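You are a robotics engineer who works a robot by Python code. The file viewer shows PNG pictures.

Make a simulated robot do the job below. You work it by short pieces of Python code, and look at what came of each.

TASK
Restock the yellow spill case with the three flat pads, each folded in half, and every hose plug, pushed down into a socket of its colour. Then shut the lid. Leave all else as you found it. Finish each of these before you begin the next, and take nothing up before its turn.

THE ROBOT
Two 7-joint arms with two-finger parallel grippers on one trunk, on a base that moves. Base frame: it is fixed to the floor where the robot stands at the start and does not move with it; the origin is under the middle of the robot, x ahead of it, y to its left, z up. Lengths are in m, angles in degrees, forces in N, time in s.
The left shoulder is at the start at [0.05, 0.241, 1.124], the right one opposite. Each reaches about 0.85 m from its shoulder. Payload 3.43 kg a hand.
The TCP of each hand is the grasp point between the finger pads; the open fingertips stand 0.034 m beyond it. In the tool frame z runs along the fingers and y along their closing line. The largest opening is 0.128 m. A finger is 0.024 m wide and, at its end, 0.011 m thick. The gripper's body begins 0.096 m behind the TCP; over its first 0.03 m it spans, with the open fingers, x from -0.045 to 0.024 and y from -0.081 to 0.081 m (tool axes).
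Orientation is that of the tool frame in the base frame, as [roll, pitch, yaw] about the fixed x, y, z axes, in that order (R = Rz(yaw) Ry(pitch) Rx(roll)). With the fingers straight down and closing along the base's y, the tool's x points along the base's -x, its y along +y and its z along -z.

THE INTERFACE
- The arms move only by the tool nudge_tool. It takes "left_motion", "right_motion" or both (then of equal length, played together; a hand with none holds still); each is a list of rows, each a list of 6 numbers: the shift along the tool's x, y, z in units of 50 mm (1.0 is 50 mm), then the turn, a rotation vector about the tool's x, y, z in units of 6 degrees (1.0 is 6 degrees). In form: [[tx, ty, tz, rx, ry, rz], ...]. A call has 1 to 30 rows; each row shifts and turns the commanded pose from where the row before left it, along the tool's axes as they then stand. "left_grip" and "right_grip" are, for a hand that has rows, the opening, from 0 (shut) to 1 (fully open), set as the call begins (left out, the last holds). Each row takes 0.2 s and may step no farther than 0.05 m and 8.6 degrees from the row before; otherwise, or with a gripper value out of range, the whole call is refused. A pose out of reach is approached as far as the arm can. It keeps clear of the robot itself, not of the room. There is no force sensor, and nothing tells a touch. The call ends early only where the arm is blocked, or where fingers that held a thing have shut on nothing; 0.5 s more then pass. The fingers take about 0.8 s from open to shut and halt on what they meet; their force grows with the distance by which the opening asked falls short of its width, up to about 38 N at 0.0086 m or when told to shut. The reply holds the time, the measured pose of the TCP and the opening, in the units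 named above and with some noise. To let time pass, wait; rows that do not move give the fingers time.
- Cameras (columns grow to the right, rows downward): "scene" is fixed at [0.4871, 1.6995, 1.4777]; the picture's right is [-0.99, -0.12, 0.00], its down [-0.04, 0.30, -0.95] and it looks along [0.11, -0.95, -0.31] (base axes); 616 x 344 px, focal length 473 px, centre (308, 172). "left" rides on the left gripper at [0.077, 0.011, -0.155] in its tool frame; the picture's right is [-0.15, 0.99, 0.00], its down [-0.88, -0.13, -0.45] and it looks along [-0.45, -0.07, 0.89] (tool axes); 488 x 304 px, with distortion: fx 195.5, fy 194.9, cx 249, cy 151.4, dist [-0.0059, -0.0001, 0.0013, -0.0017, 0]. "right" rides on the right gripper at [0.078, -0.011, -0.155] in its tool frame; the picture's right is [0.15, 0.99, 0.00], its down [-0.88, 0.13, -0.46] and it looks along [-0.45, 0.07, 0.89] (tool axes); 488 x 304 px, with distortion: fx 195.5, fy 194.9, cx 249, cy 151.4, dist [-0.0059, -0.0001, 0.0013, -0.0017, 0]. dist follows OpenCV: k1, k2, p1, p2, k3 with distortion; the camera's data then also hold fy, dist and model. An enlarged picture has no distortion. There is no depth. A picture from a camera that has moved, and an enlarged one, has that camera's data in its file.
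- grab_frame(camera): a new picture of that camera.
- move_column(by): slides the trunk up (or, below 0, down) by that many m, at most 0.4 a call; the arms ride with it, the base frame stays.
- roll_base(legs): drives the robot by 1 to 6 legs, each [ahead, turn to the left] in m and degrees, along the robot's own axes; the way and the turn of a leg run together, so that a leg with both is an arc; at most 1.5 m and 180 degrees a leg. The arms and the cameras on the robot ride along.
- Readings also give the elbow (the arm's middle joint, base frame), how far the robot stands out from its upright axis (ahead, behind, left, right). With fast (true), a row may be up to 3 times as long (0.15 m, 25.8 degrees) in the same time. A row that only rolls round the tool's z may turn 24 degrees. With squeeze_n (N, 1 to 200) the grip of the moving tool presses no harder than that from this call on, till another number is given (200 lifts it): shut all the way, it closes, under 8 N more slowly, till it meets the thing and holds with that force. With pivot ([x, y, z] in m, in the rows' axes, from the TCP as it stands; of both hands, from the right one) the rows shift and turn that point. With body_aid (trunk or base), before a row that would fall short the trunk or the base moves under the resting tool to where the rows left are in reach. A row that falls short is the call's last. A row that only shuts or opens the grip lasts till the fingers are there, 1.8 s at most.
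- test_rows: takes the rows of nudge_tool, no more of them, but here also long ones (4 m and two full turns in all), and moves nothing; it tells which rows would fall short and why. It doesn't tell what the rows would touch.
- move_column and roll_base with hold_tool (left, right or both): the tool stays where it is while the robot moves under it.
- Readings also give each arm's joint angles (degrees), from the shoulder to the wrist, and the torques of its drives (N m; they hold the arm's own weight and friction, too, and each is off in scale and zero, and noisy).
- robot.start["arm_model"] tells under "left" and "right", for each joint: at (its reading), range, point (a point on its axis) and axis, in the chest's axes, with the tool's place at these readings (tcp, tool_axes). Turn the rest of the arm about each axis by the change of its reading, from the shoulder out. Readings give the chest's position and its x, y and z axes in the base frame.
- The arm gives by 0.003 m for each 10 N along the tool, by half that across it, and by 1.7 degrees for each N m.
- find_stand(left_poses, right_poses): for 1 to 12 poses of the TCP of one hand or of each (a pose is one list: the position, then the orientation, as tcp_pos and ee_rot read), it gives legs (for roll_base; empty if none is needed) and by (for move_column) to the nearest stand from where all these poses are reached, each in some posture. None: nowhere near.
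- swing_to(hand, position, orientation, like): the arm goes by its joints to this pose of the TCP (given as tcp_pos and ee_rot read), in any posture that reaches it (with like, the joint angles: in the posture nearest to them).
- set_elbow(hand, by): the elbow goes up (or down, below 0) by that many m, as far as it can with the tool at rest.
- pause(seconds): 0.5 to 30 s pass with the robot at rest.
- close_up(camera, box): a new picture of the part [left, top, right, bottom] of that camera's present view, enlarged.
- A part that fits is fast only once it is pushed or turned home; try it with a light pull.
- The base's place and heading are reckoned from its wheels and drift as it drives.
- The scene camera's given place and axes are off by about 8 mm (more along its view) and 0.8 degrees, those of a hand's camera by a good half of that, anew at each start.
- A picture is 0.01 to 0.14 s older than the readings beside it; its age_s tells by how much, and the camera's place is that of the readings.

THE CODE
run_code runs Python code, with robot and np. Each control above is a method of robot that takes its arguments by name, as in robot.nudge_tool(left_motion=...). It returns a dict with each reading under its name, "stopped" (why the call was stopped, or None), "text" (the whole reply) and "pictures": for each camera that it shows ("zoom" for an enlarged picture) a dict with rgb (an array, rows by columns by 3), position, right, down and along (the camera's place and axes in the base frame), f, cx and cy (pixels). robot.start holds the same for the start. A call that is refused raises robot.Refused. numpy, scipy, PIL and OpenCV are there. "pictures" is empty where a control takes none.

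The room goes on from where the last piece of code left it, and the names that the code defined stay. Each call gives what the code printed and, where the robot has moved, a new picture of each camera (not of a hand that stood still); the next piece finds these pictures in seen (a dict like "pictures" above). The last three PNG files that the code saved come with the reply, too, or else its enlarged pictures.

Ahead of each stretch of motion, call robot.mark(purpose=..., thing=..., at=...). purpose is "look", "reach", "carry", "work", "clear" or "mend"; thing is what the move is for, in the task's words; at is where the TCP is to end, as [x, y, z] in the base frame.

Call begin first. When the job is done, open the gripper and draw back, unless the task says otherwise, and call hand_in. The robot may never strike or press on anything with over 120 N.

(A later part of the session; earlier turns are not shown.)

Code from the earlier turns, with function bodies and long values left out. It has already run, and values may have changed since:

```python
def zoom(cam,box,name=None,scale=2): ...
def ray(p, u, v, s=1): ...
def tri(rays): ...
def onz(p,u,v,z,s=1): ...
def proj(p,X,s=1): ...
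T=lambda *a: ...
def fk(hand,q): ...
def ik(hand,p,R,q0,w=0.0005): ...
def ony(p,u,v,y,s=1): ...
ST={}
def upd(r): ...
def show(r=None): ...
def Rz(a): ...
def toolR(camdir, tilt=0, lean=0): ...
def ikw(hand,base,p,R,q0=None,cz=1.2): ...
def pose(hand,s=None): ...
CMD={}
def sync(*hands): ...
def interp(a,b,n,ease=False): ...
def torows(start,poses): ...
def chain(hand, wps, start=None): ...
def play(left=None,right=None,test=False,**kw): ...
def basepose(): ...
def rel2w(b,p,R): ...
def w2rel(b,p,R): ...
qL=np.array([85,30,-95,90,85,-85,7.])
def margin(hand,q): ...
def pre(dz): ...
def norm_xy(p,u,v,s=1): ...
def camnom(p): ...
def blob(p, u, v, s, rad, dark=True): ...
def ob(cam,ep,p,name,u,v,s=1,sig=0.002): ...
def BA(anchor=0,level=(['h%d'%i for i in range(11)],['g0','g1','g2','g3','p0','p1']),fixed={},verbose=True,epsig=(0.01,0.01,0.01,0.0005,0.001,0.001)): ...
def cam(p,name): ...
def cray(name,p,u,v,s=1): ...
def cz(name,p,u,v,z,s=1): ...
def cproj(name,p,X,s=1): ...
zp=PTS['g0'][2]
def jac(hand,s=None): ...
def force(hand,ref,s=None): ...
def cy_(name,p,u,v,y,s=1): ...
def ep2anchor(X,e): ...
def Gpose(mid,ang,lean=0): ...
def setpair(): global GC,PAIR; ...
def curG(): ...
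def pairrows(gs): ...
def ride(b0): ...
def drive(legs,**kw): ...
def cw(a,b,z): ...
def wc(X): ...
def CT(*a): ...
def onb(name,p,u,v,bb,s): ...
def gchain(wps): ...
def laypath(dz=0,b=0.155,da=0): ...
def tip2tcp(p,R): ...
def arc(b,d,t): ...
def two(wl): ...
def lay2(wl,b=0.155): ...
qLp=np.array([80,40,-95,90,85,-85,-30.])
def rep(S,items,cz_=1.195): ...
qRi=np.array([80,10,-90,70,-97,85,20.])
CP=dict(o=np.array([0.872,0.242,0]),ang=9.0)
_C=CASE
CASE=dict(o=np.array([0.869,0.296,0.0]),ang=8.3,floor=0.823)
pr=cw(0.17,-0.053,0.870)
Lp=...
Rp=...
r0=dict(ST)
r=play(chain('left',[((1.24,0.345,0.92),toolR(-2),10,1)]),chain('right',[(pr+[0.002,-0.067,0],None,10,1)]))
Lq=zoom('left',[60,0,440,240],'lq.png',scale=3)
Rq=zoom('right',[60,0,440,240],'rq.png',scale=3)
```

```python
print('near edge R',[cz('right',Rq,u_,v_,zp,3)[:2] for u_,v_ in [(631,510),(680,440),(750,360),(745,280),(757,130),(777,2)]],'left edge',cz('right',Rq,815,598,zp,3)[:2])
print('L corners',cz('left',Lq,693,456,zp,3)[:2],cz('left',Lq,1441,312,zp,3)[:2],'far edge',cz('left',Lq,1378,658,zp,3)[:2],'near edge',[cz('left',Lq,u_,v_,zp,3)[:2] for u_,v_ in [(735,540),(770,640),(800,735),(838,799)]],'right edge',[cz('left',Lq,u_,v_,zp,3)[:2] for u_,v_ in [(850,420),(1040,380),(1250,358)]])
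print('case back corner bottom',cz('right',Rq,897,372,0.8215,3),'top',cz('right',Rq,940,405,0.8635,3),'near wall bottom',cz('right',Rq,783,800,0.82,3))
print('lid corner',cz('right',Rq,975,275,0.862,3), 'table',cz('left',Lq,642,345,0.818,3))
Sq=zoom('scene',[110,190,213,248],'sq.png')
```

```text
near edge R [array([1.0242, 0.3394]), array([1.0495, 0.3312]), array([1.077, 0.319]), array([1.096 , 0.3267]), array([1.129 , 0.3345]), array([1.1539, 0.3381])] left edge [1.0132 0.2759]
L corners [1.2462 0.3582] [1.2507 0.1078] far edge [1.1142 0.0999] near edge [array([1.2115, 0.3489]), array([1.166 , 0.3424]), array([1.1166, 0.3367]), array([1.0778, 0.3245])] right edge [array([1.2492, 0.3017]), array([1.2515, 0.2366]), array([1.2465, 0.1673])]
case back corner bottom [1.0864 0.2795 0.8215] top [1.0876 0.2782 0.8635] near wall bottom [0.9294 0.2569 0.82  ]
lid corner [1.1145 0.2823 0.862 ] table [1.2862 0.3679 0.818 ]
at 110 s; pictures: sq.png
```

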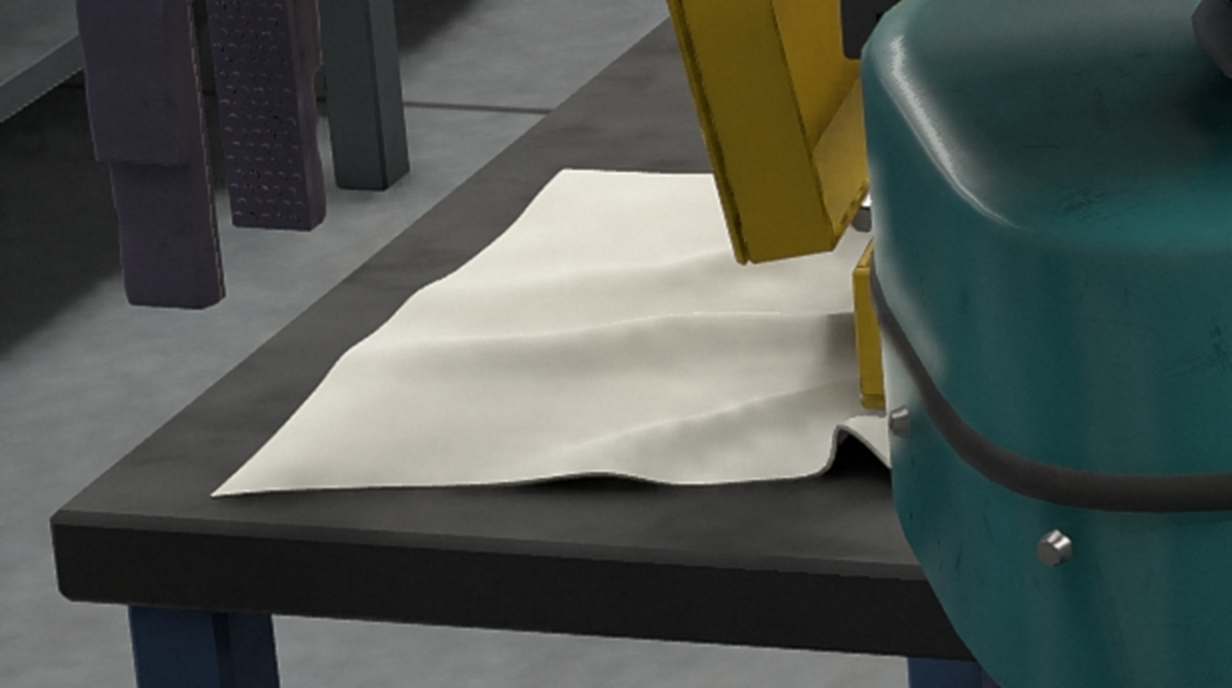

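```python
Rr=toolR(-4,0,-4); print('tool z',Rr[:,2])
Rl=toolR(4)
Lp=chain('left',[((1.226,0.325,0.885),Rl,3),((1.222,0.321,0.864),Rl,2),((1.222,0.321,0.8525),Rl,2)])
Rp=chain('right',[((1.040,0.316,0.872),toolR(3,0,-2),3),(tip2tcp((1.047,0.309,0.830),Rr),Rr,2),(tip2tcp((1.047,0.309,0.8185),Rr),Rr,2)])
r=play(Lp,Rp,test=True)
if 'every row' in r['text']:
    robot.mark(purpose='reach',thing='white pad',at=[1.047,0.311,0.855])
    r=play(Lp,Rp,left_grip=0.36,right_grip=0.19)
    Rq=zoom('right',[160,50,340,170],'rq.png',scale=2)
    Lq=zoom('left',[160,50,340,170],'lq.png',scale=2)
```

```text
tool z [-0.0049 -0.0696 -0.9976]
every row is in reach
left at [1.2224 0.3203 0.8557] err mm [ 0.4 -0.7  3.2] deg [-0.1 -0.1 -0.2] w 0.0466 q [76.0, 43.3, -89.3, 94.5, 79.0, -81.9, -66.0]
right at [1.047  0.3103 0.8567] err mm [-0.2 -1.1  4.3] deg [ 0.3 -0.3  0.2] w 0.024 q [79.7, 0.6, -97.5, 87.2, -103.2, 83.9, 33.9]
["left joints allow a turn about the tool's z of: [100.0, -240.0]", "right joints allow a turn about the tool's z of: [140.0, -200.0]"]
at 111 s; pictures: scene, right, left, rq.png, lq.png
```

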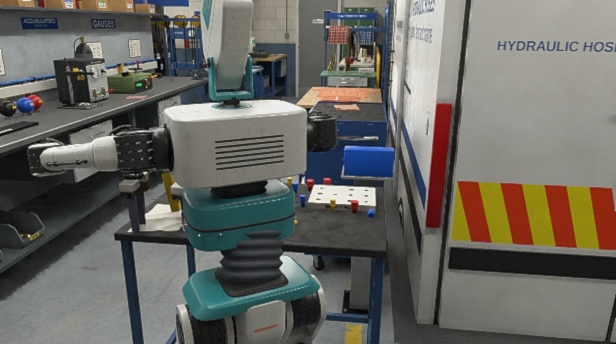

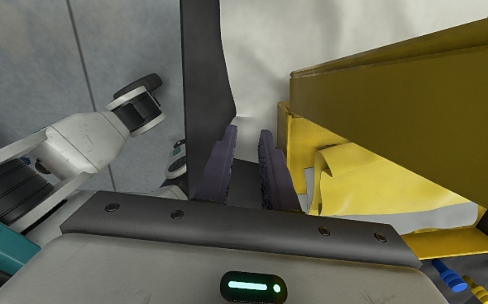

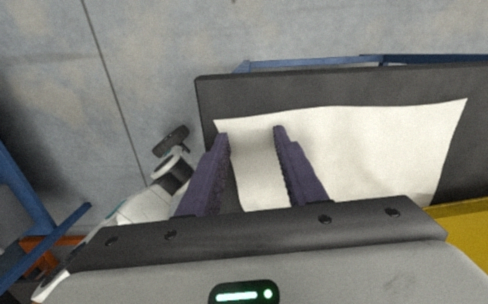

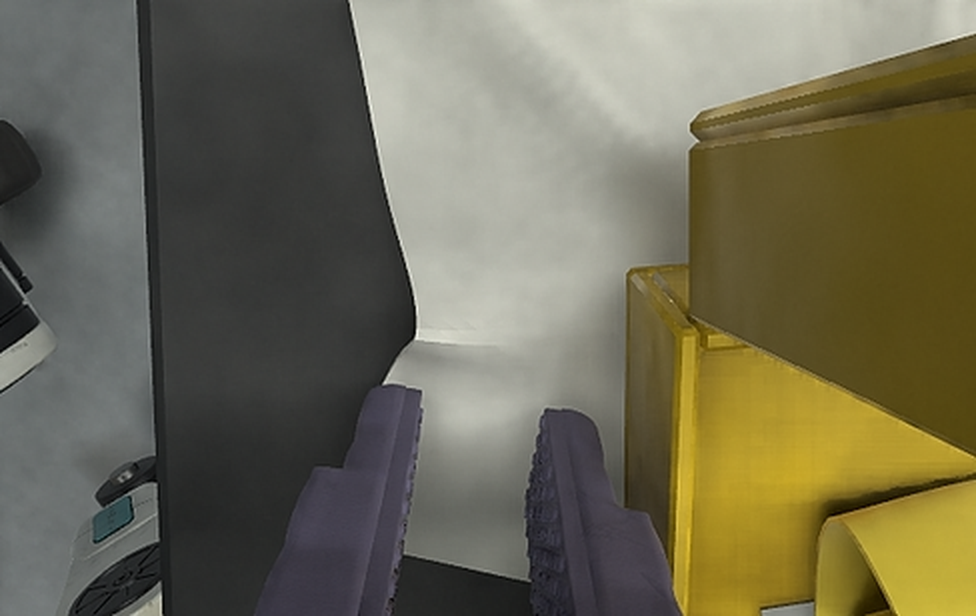

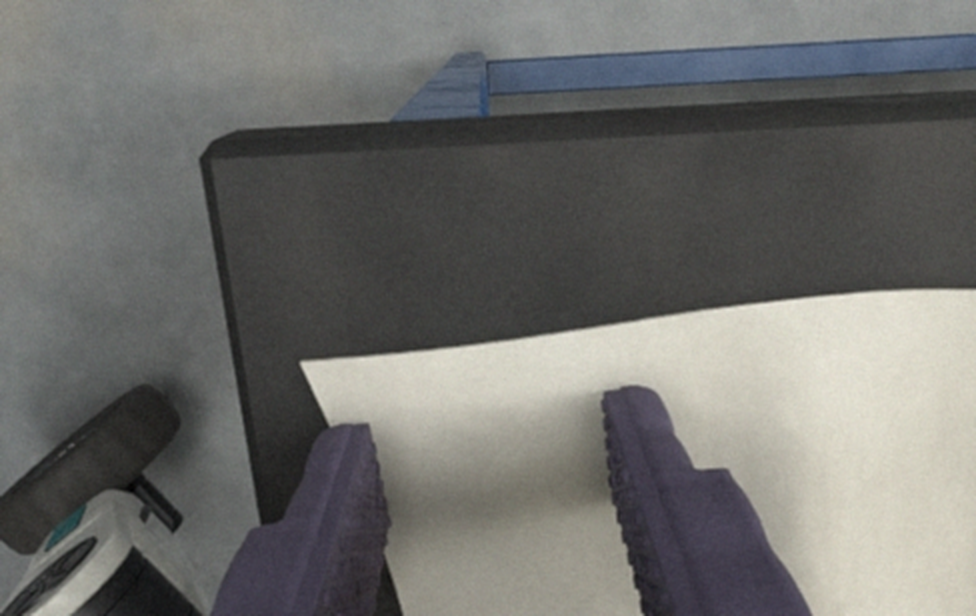

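```python
robot.mark(purpose='work',thing='spill case (ease it off the white pad edge)',at=[1.046,0.288,0.856])
r=play(right=chain('right',[(CMD['right'][0]+[-0.0005,-0.011,0],None,2)]),right_grip=0.335)
r=play(right=chain('right',[(CMD['right'][0]+[-0.0005,-0.013,0],None,2)]),right_grip=0.485)
Rq=zoom('right',[160,50,340,170],'rq.png',scale=2)
```

```text
right at [1.0468 0.3111 0.8574] err mm [ 0.1 10.7  5. ] deg [ 1.2 -0.1  0.9] w 0.0408 q [79.7, 0.8, -97.2, 86.8, -102.2, 83.7, 32.4]
["right joints allow a turn about the tool's z of: [160.0, -200.0]"]
right at [1.0471 0.3016 0.8572] err mm [ 0.9 14.2  4.8] deg [ 1.7 -0.5  1.1] w 0.0589 q [79.8, 1.9, -97.0, 86.2, -101.9, 82.9, 30.5]
["right joints allow a turn about the tool's z of: [160.0, -200.0]"]
at 113 s; pictures: scene, right, rq.png
```

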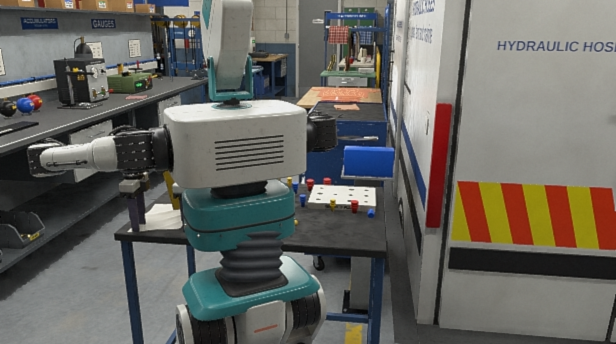

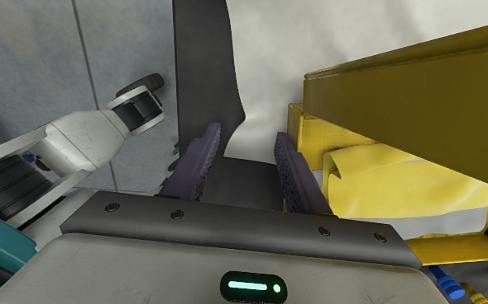

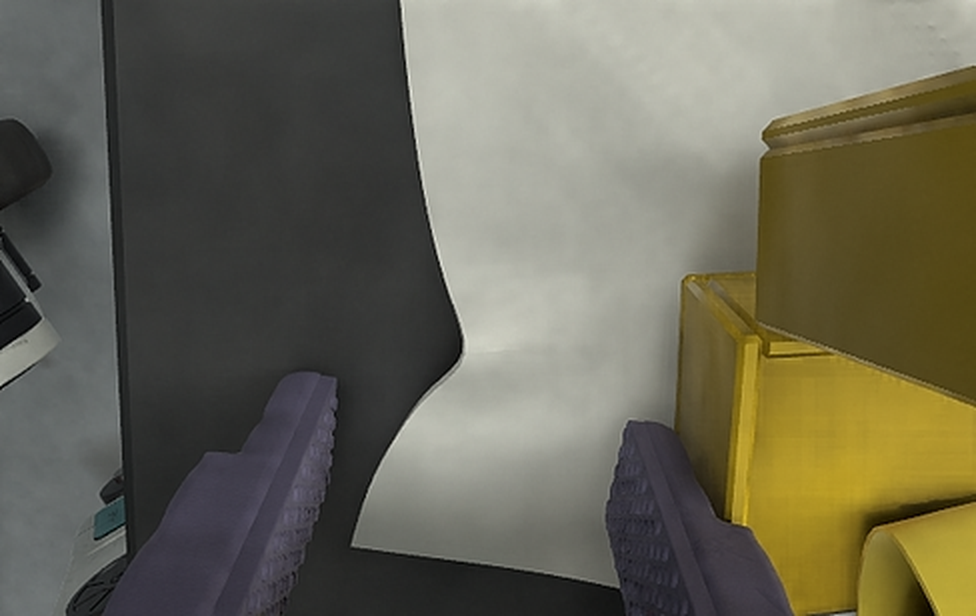

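```python
print('edge',[cz('right',Rq,u_,v_,zp,2)[:2] for u_,v_ in [(351,546),(380,465),(415,405),(462,345),(425,200),(402,2)]],'left edge',cz('right',Rq,620,587,zp,2)[:2])
print('case back corner bottom',cz('right',Rq,683,277,0.8215,2),'top',cz('right',Rq,742,340,0.8635,2),'wall bottom',cz('right',Rq,677,420,0.8215,2))
print(force('right',r0))
Lq=zoom('left',[60,0,488,240],'lq.png',scale=3)
Sq=zoom('scene',[110,190,213,248],'sq.png')
```

```text
edge [array([1.0216, 0.324 ]), array([1.0418, 0.3186]), array([1.0561, 0.3121]), array([1.0698, 0.3036]), array([1.0973, 0.3132]), array([1.1302, 0.3197])] left edge [1.0159 0.2621]
case back corner bottom [1.0877 0.2614 0.8215] top [1.0875 0.261  0.8635] wall bottom [1.0579 0.2569 0.8215]
[ 0.0529 24.732   7.8341]
at 113 s; pictures: lq.png, sq.png
```

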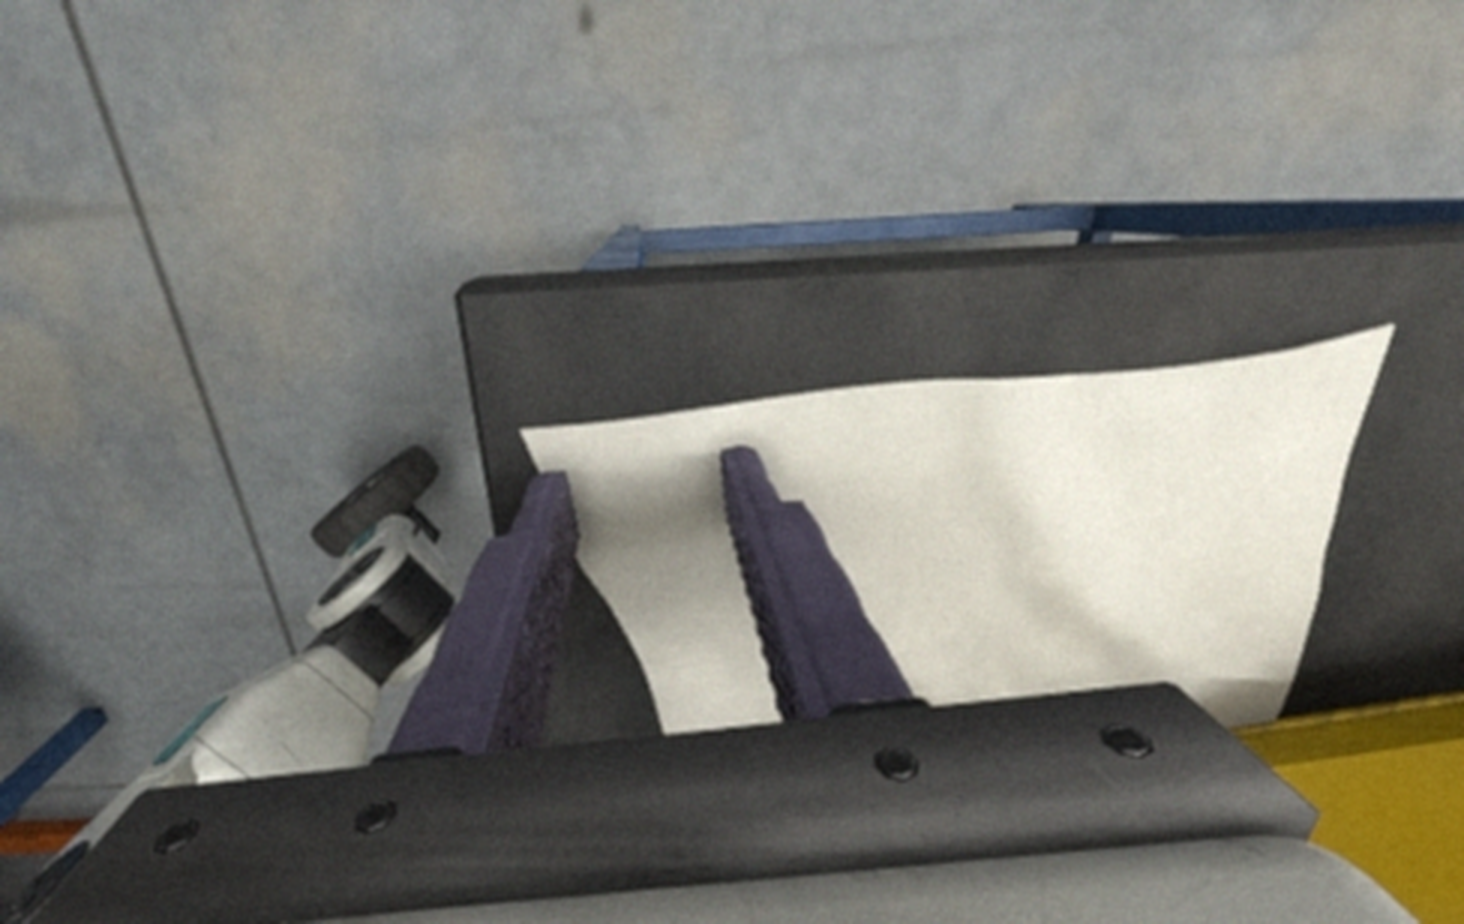

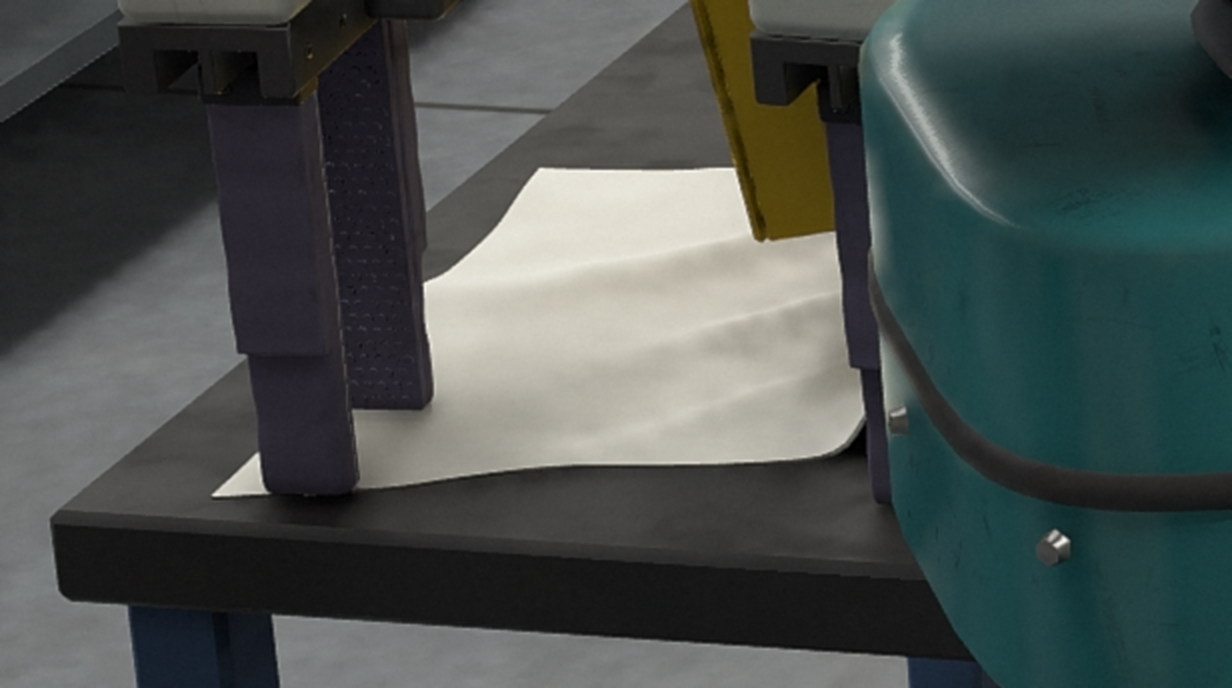

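```python
robot.mark(purpose='work',thing='white pad (pinch its edge)',at=[1.046,0.277,0.855])
for (wr,yr,cd,wl,yl) in [(0.040,0.293,0,0.032,0.3135),(0.021,0.2835,3,0.017,0.306)]:
    Rr=toolR(cd,0,-2.5)
    r=play(chain('left',[((1.2225,yl,0.852),Rl,2)]),chain('right',[(tip2tcp((1.044,yr,0.8175),Rr),Rr,2)]),left_grip=wl/0.128,right_grip=wr/0.128)
Rq=zoom('right',[160,50,340,170],'rq.png',scale=2)
Lq=zoom('left',[160,50,340,170],'lq.png',scale=2)
Sq=zoom('scene',[110,190,213,248],'sq.png')
```

```text
left at [1.2223 0.3132 0.8556] err mm [-0.2 -0.3  3.6] deg [ 0.1 -0.3 -0.1] w 0.0322 q [76.1, 41.9, -89.2, 92.8, 79.0, -82.4, -66.2]
right at [1.0447 0.2948 0.855 ] err mm [0.7 0.3 3.5] deg [ 0.5 -0.6 -0.3] w 0.0401 q [79.6, 3.1, -97.0, 86.7, -102.0, 82.3, 27.2]
["left joints allow a turn about the tool's z of: [100.0, -240.0]", "right joints allow a turn about the tool's z of: [150.0, -200.0]"]
left at [1.2221 0.3066 0.8556] err mm [-0.4  0.6  3.6] deg [ 0.2 -0.4 -0.1] w 0.0169 q [76.2, 40.5, -89.1, 91.1, 79.0, -82.6, -66.6]
right at [1.0439 0.2853 0.8548] err mm [-0.   0.3  3.3] deg [ 0.1 -0.1 -0.1] w 0.0203 q [80.0, 3.5, -97.3, 85.6, -101.7, 82.3, 22.6]
["left joints allow a turn about the tool's z of: [100.0, -240.0]", "right joints allow a turn about the tool's z of: [170.0, -190.0]"]
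at 115 s; pictures: scene, right, left, rq.png, lq.png, sq.png
```

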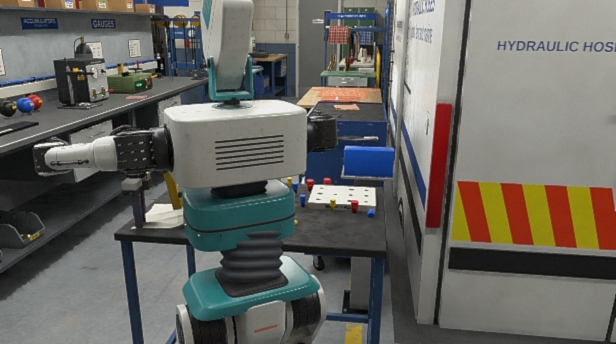

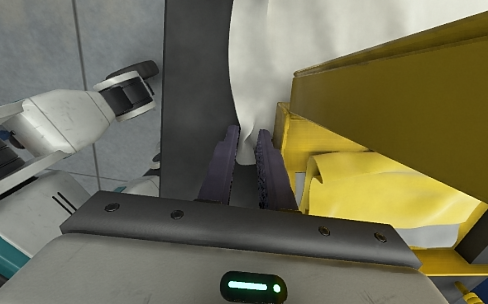

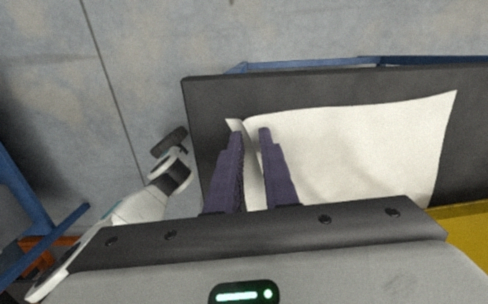

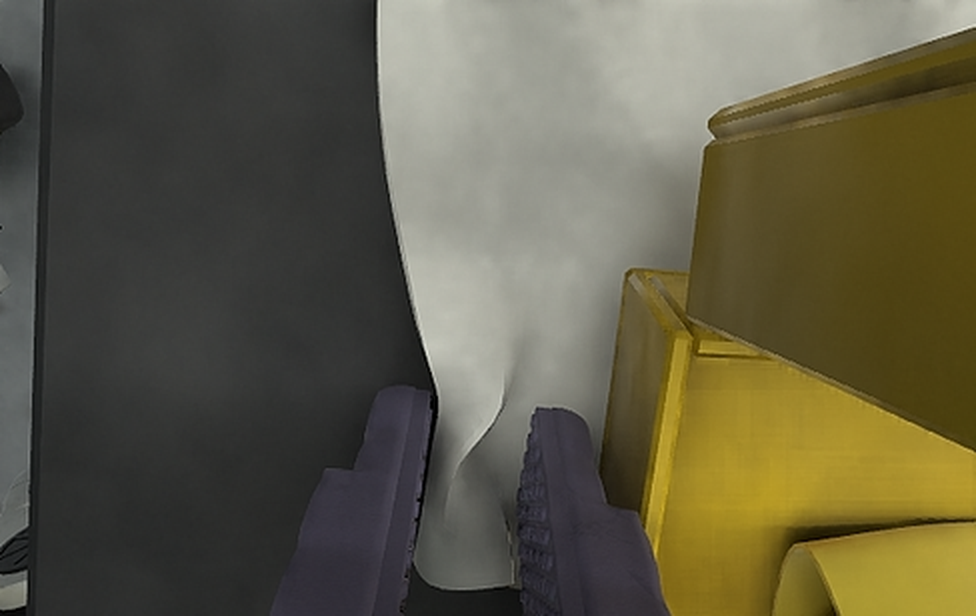

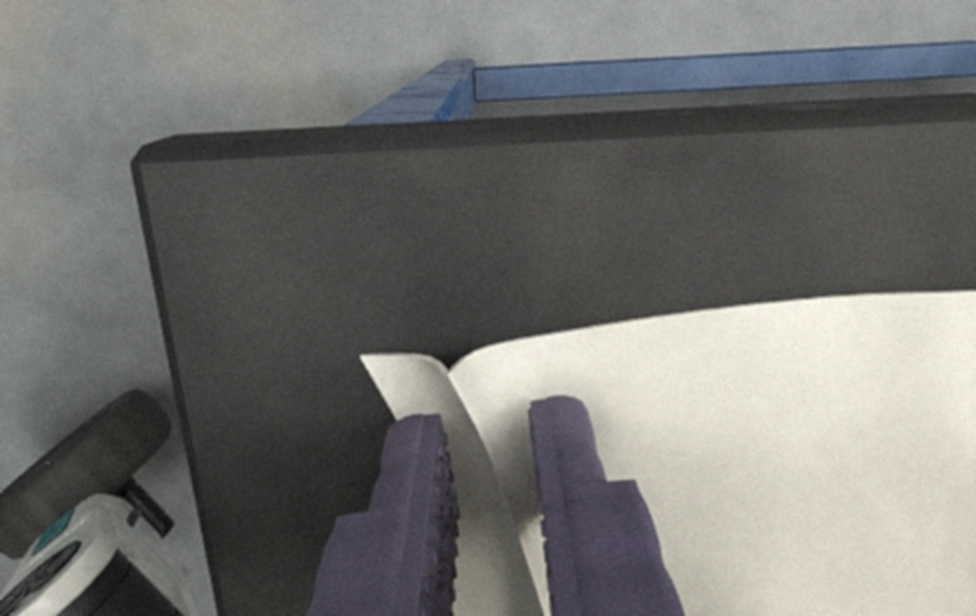

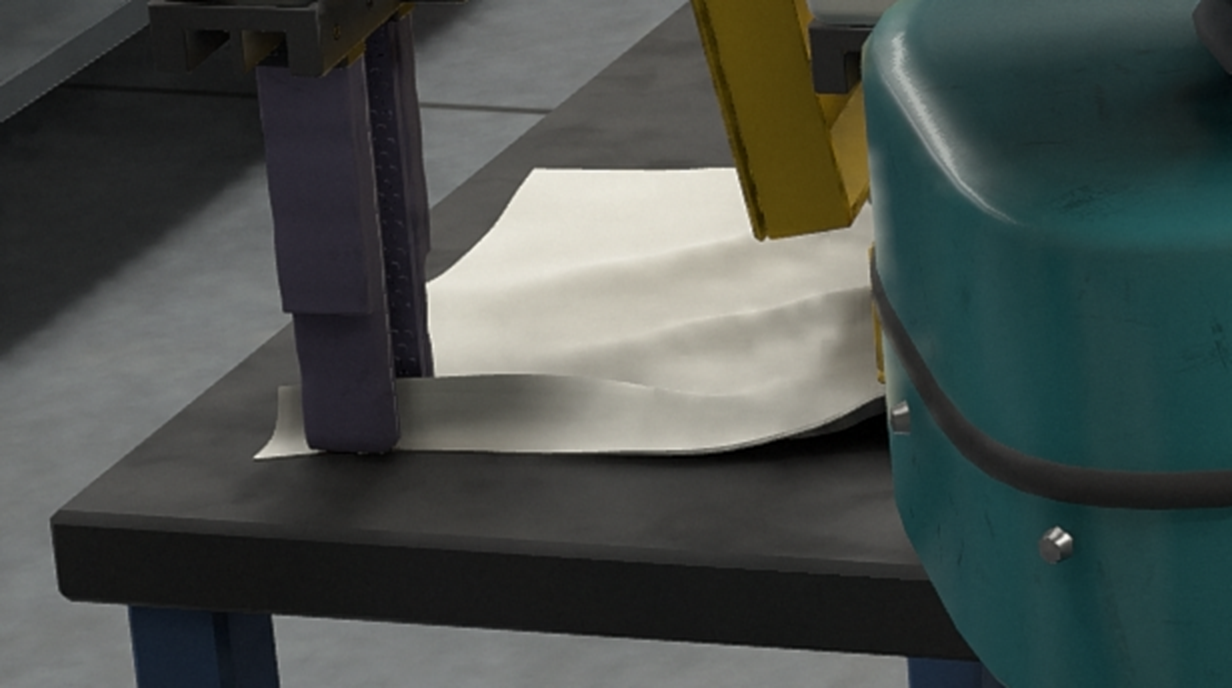

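```python
Rr=toolR(4,0,-2.5)
r=play(chain('left',[((1.2225,0.301,0.852),Rl,2),((1.2225,0.301,0.852),Rl,2)]),chain('right',[(tip2tcp((1.044,0.277,0.8175),Rr),Rr,2),(tip2tcp((1.044,0.277,0.8175),Rr),Rr,2)]),left_grip=0,right_grip=0)
if min(ST['left_width'],ST['right_width'])>0.0005:
    robot.mark(purpose='work',thing='white pad (draw it out from under the case)',at=[1.07,0.35,0.862])
    Rr=toolR(4)
    r=play(chain('left',[((1.2235,0.303,0.860),Rl,1),((1.243,0.335,0.862),Rl,7,1)]),chain('right',[((1.045,0.281,0.860),Rr,1),((1.060,0.325,0.862),Rr,7,1)]))
    print([force(h,r0).round(1) for h in CMD])
Rq=zoom('right',[130,20,400,200],'rq.png',scale=2)
Lq=zoom('left',[160,20,488,230],'lq.png',scale=2)
Sq=zoom('scene',[110,190,213,248],'sq.png')
```

```text
left at [1.2222 0.3016 0.8556] err mm [-0.3  0.6  3.6] deg [ 0.2 -0.4 -0.1] w 0.0026 q [76.2, 39.7, -88.9, 89.8, 79.1, -82.6, -67.0]
right at [1.0447 0.2794 0.8551] err mm [0.8 0.9 3.6] deg [ 0.3 -0.2  0.1] w 0.0029 q [80.1, 3.9, -97.2, 84.9, -101.4, 82.1, 20.2]
["left joints allow a turn about the tool's z of: [100.0, -240.0]", "right joints allow a turn about the tool's z of: [170.0, -190.0]"]
left at [1.2434 0.3345 0.863 ] err mm [ 0.4 -0.5  1. ] deg [-0.  -0.  -0.1] w 0.0026 q [76.0, 47.0, -88.0, 95.5, 79.7, -82.8, -68.8]
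right at [1.0596 0.324  0.8624] err mm [-0.4 -1.   0.4] deg [0.1 0.  0.1] w 0.0026 q [79.7, -1.2, -96.0, 84.2, -99.7, 83.3, 24.1]
["left joints allow a turn about the tool's z of: [100.0, -240.0]", "right joints allow a turn about the tool's z of: [150.0, -190.0]"]
[array([-0. , -1.7, -6.5]), array([-1. ,  0.3, -0.2])]
at 118 s; pictures: scene, right, left, rq.png, lq.png, sq.png
```

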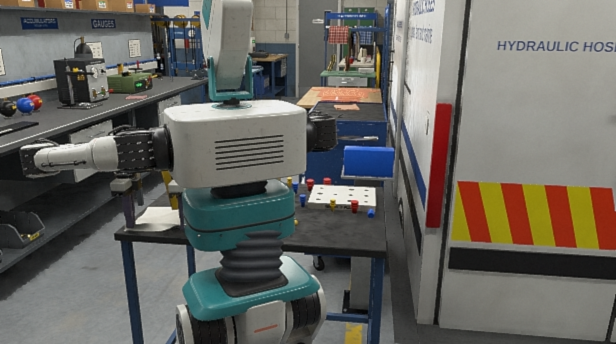

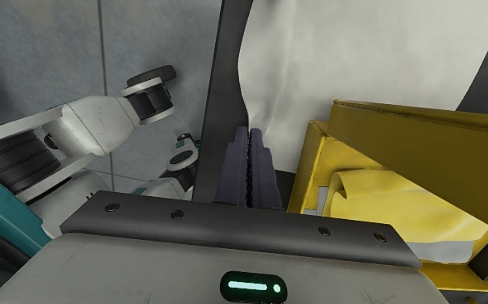

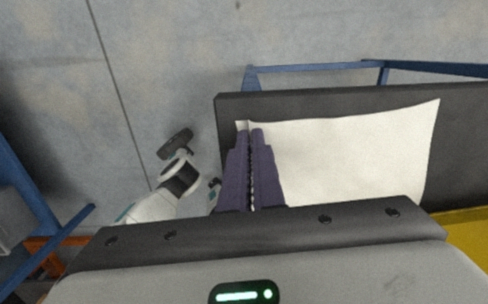

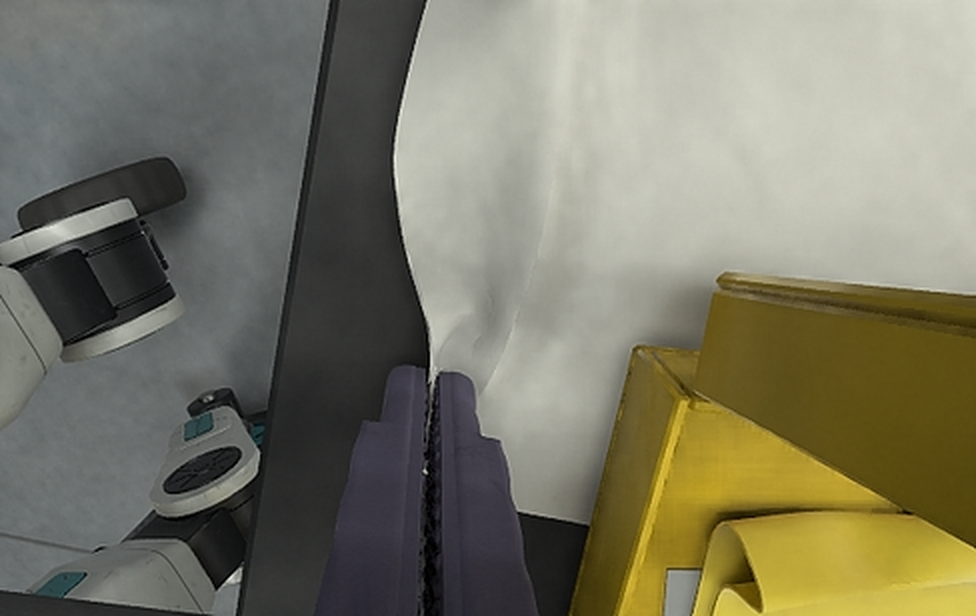

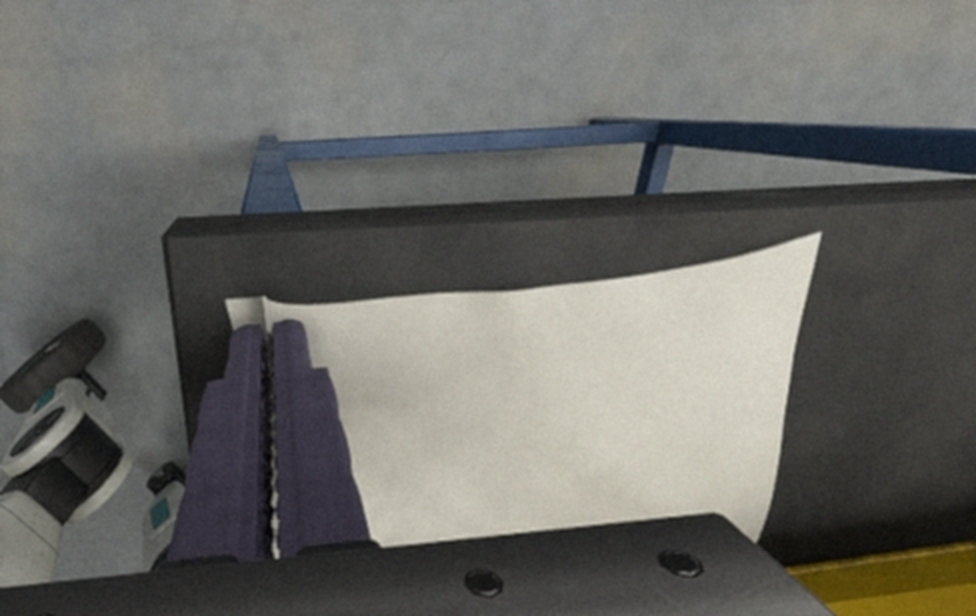

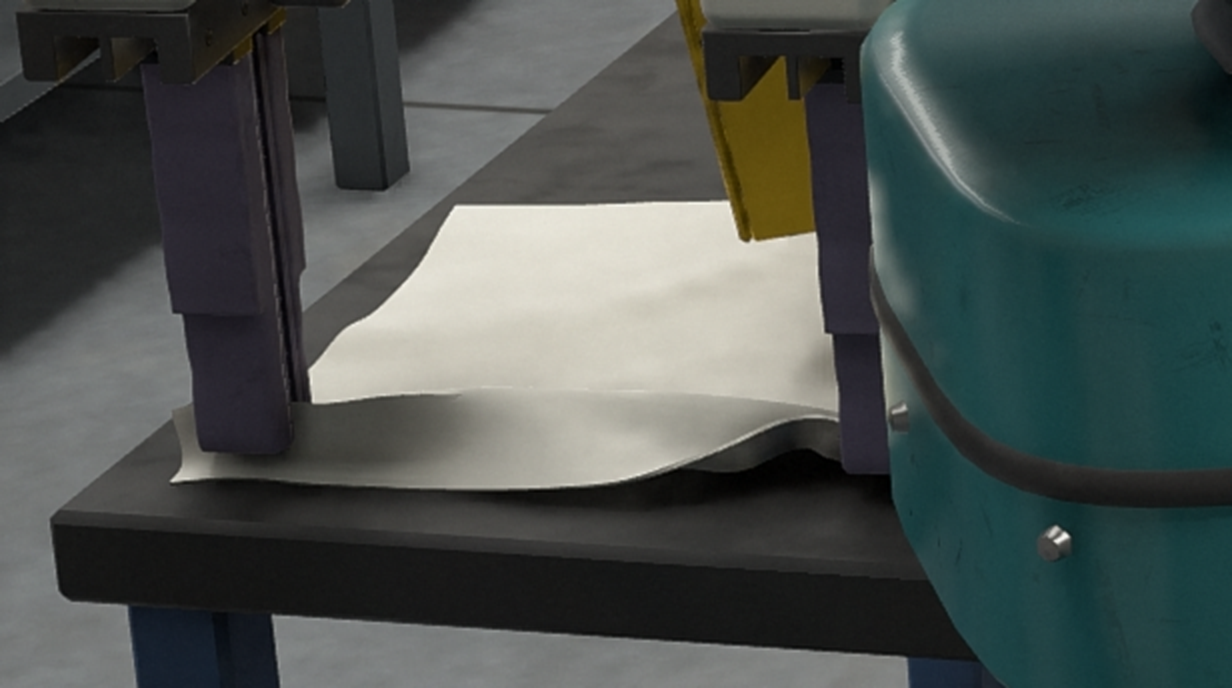

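```python
print('case back corner',cz('right',Rq,637,347,0.8215,2),cz('right',Rq,682,402,0.8635,2))
robot.mark(purpose='work',thing='white pad (draw it out from under the case)',at=[1.06,0.365,0.99])
R0_=toolR(2)
r=play(chain('left',[((1.247,0.362,0.885),R0_,4),((1.249,0.372,0.935),R0_,5),((1.250,0.372,0.985),R0_,5)]),chain('right',[((1.061,0.356,0.885),R0_,4),((1.061,0.366,0.935),R0_,5),((1.060,0.366,0.985),R0_,5)]))
print([force(h,r0).round(1) for h in CMD])
Rq=zoom('right',[130,20,400,200],'rq.png',scale=2)
Lq=zoom('left',[160,20,488,230],'lq.png',scale=2)
Sq=zoom('scene',[100,160,225,248],'sq.png')
```

```text
case back corner [1.0914 0.262  0.8215] [1.0904 0.2613 0.8635]
left at [1.2493 0.3712 0.9856] err mm [-0.7 -0.8  0.6] deg [-0.1 -0.   0.1] w 0.0028 q [88.1, 55.0, -82.3, 105.2, 90.5, -96.1, -69.5]
right at [1.0604 0.3638 0.985 ] err mm [ 0.4 -2.2  0. ] deg [0.2 0.  0.3] w 0.0026 q [90.4, -4.5, -85.3, 89.1, -89.5, 94.6, 33.0]
["left joints allow a turn about the tool's z of: [100.0, -240.0]", "right joints allow a turn about the tool's z of: [140.0, -200.0]"]
[array([-1.4,  1.9, -3.2]), array([ 0.4, -1.1, -2.8])]
at 122 s; pictures: scene, right, left, rq.png, lq.png, sq.png
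```

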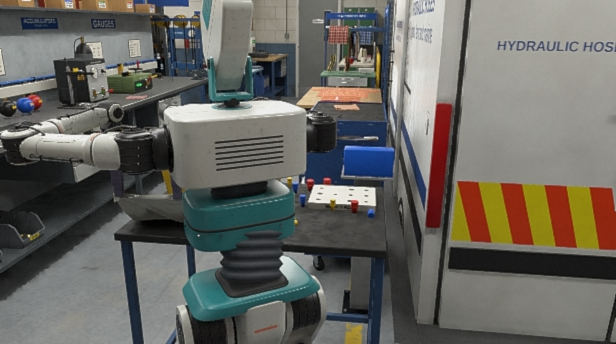

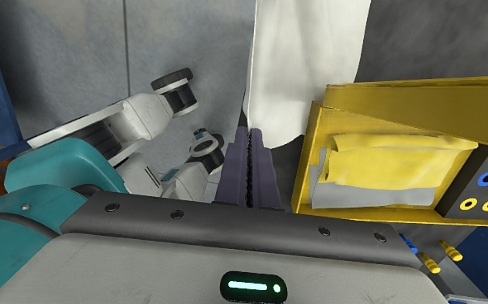

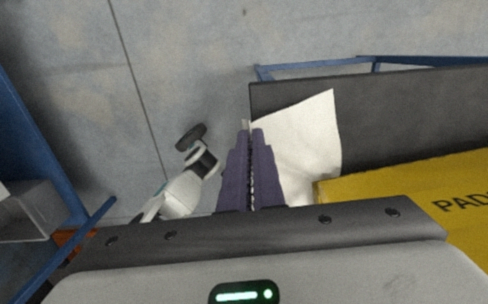

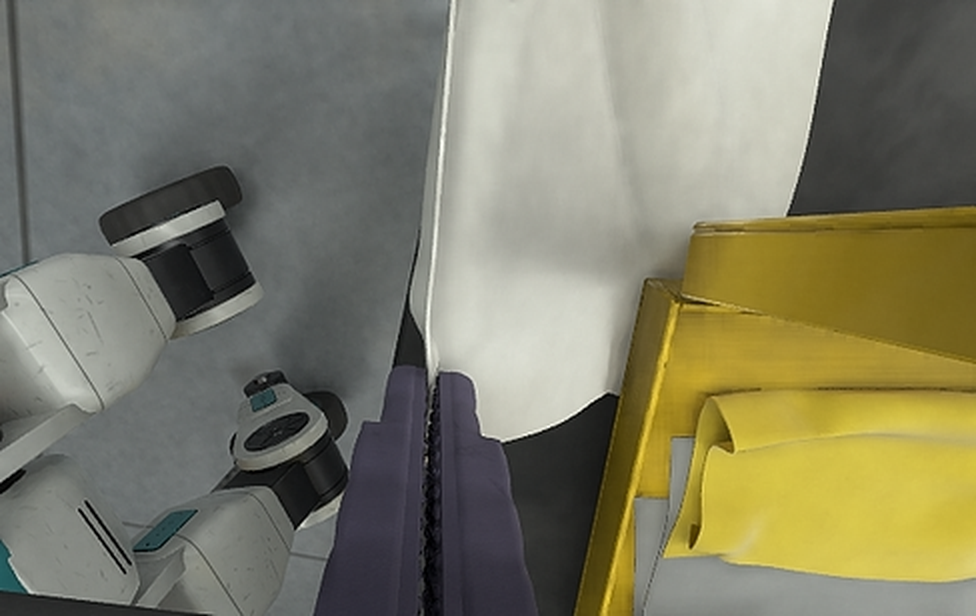

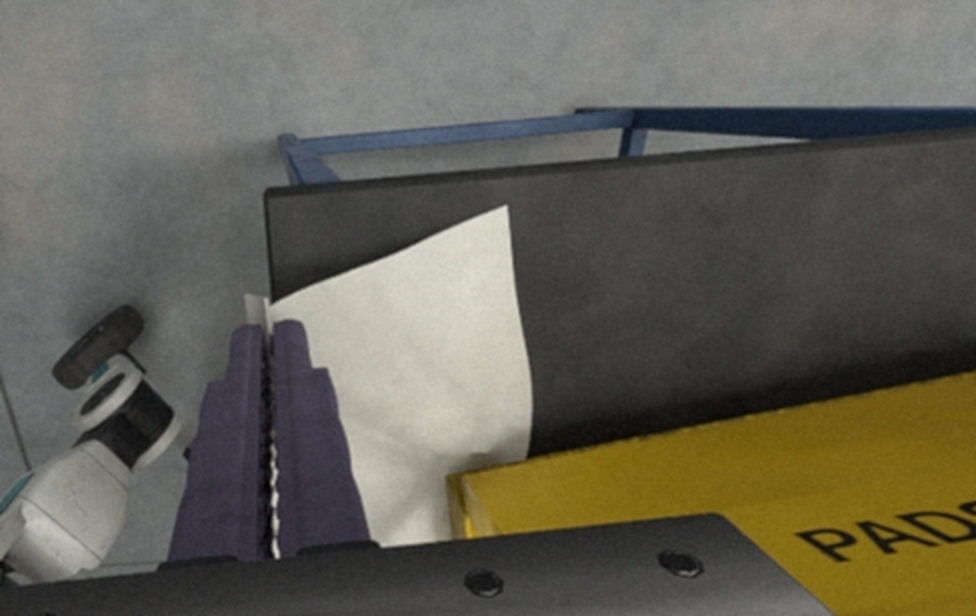

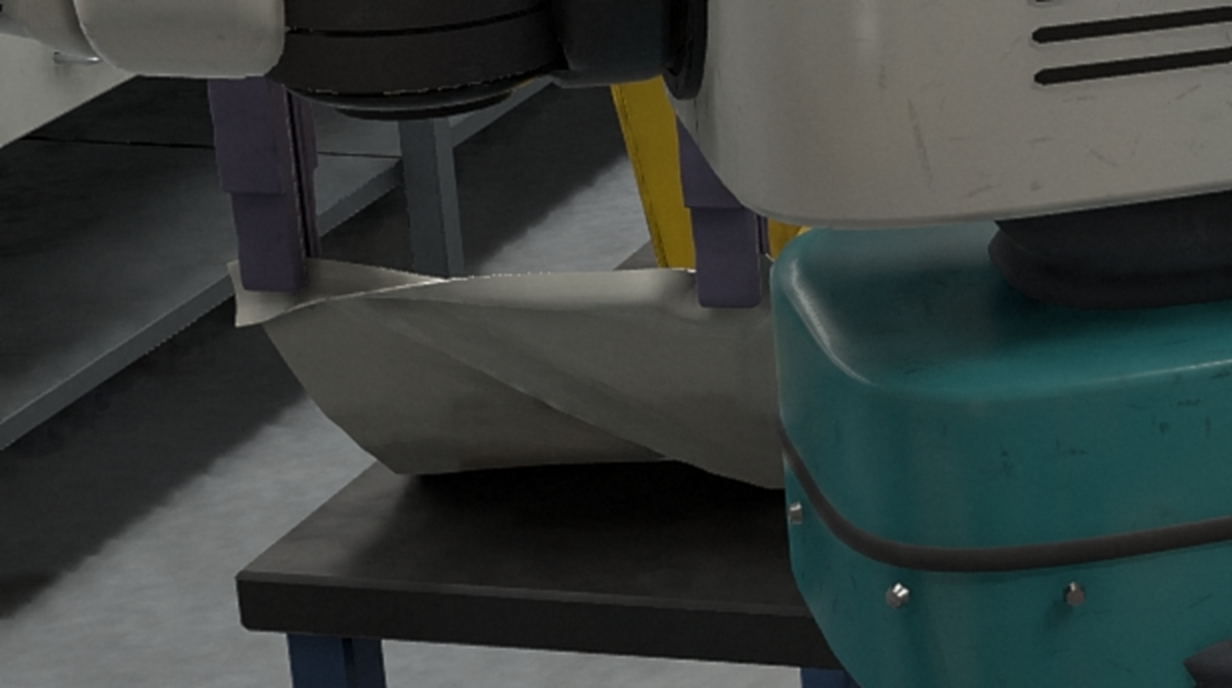

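```python
r=play(chain('left',[((1.240,0.358,1.025),None,5),((1.228,0.345,1.09),None,7,1)]),chain('right',[((1.052,0.350,1.045),None,5),((1.040,0.338,1.118),None,7,1)]))
print([force(h,r0).round(1) for h in CMD])
Rq=zoom('right',[130,20,440,215],'rq.png',scale=3)
Lq=zoom('left',[160,20,488,230],'lq.png',scale=2)
Sq=zoom('scene',[100,140,225,248],'sq.png')
```

```text
left at [1.2277 0.3452 1.0904] err mm [-0.3  0.2  0.4] deg [-0.1 -0.1  0.1] w 0.0028 q [101.9, 46.7, -81.9, 97.5, 100.5, -105.3, -66.8]
right at [1.0397 0.3368 1.1181] err mm [-0.3 -1.2  0.1] deg [0.3 0.1 0.3] w 0.0026 q [107.9, 0.1, -80.3, 85.2, -72.3, 100.8, 27.8]
["left joints allow a turn about the tool's z of: [100.0, -240.0]", "right joints allow a turn about the tool's z of: [180.0, -200.0]"]
[array([-0.4,  4.1, -3.1]), array([-3.5,  5.9, -0.8])]
at 126 s; pictures: scene, right, left, rq.png, lq.png, sq.png
```

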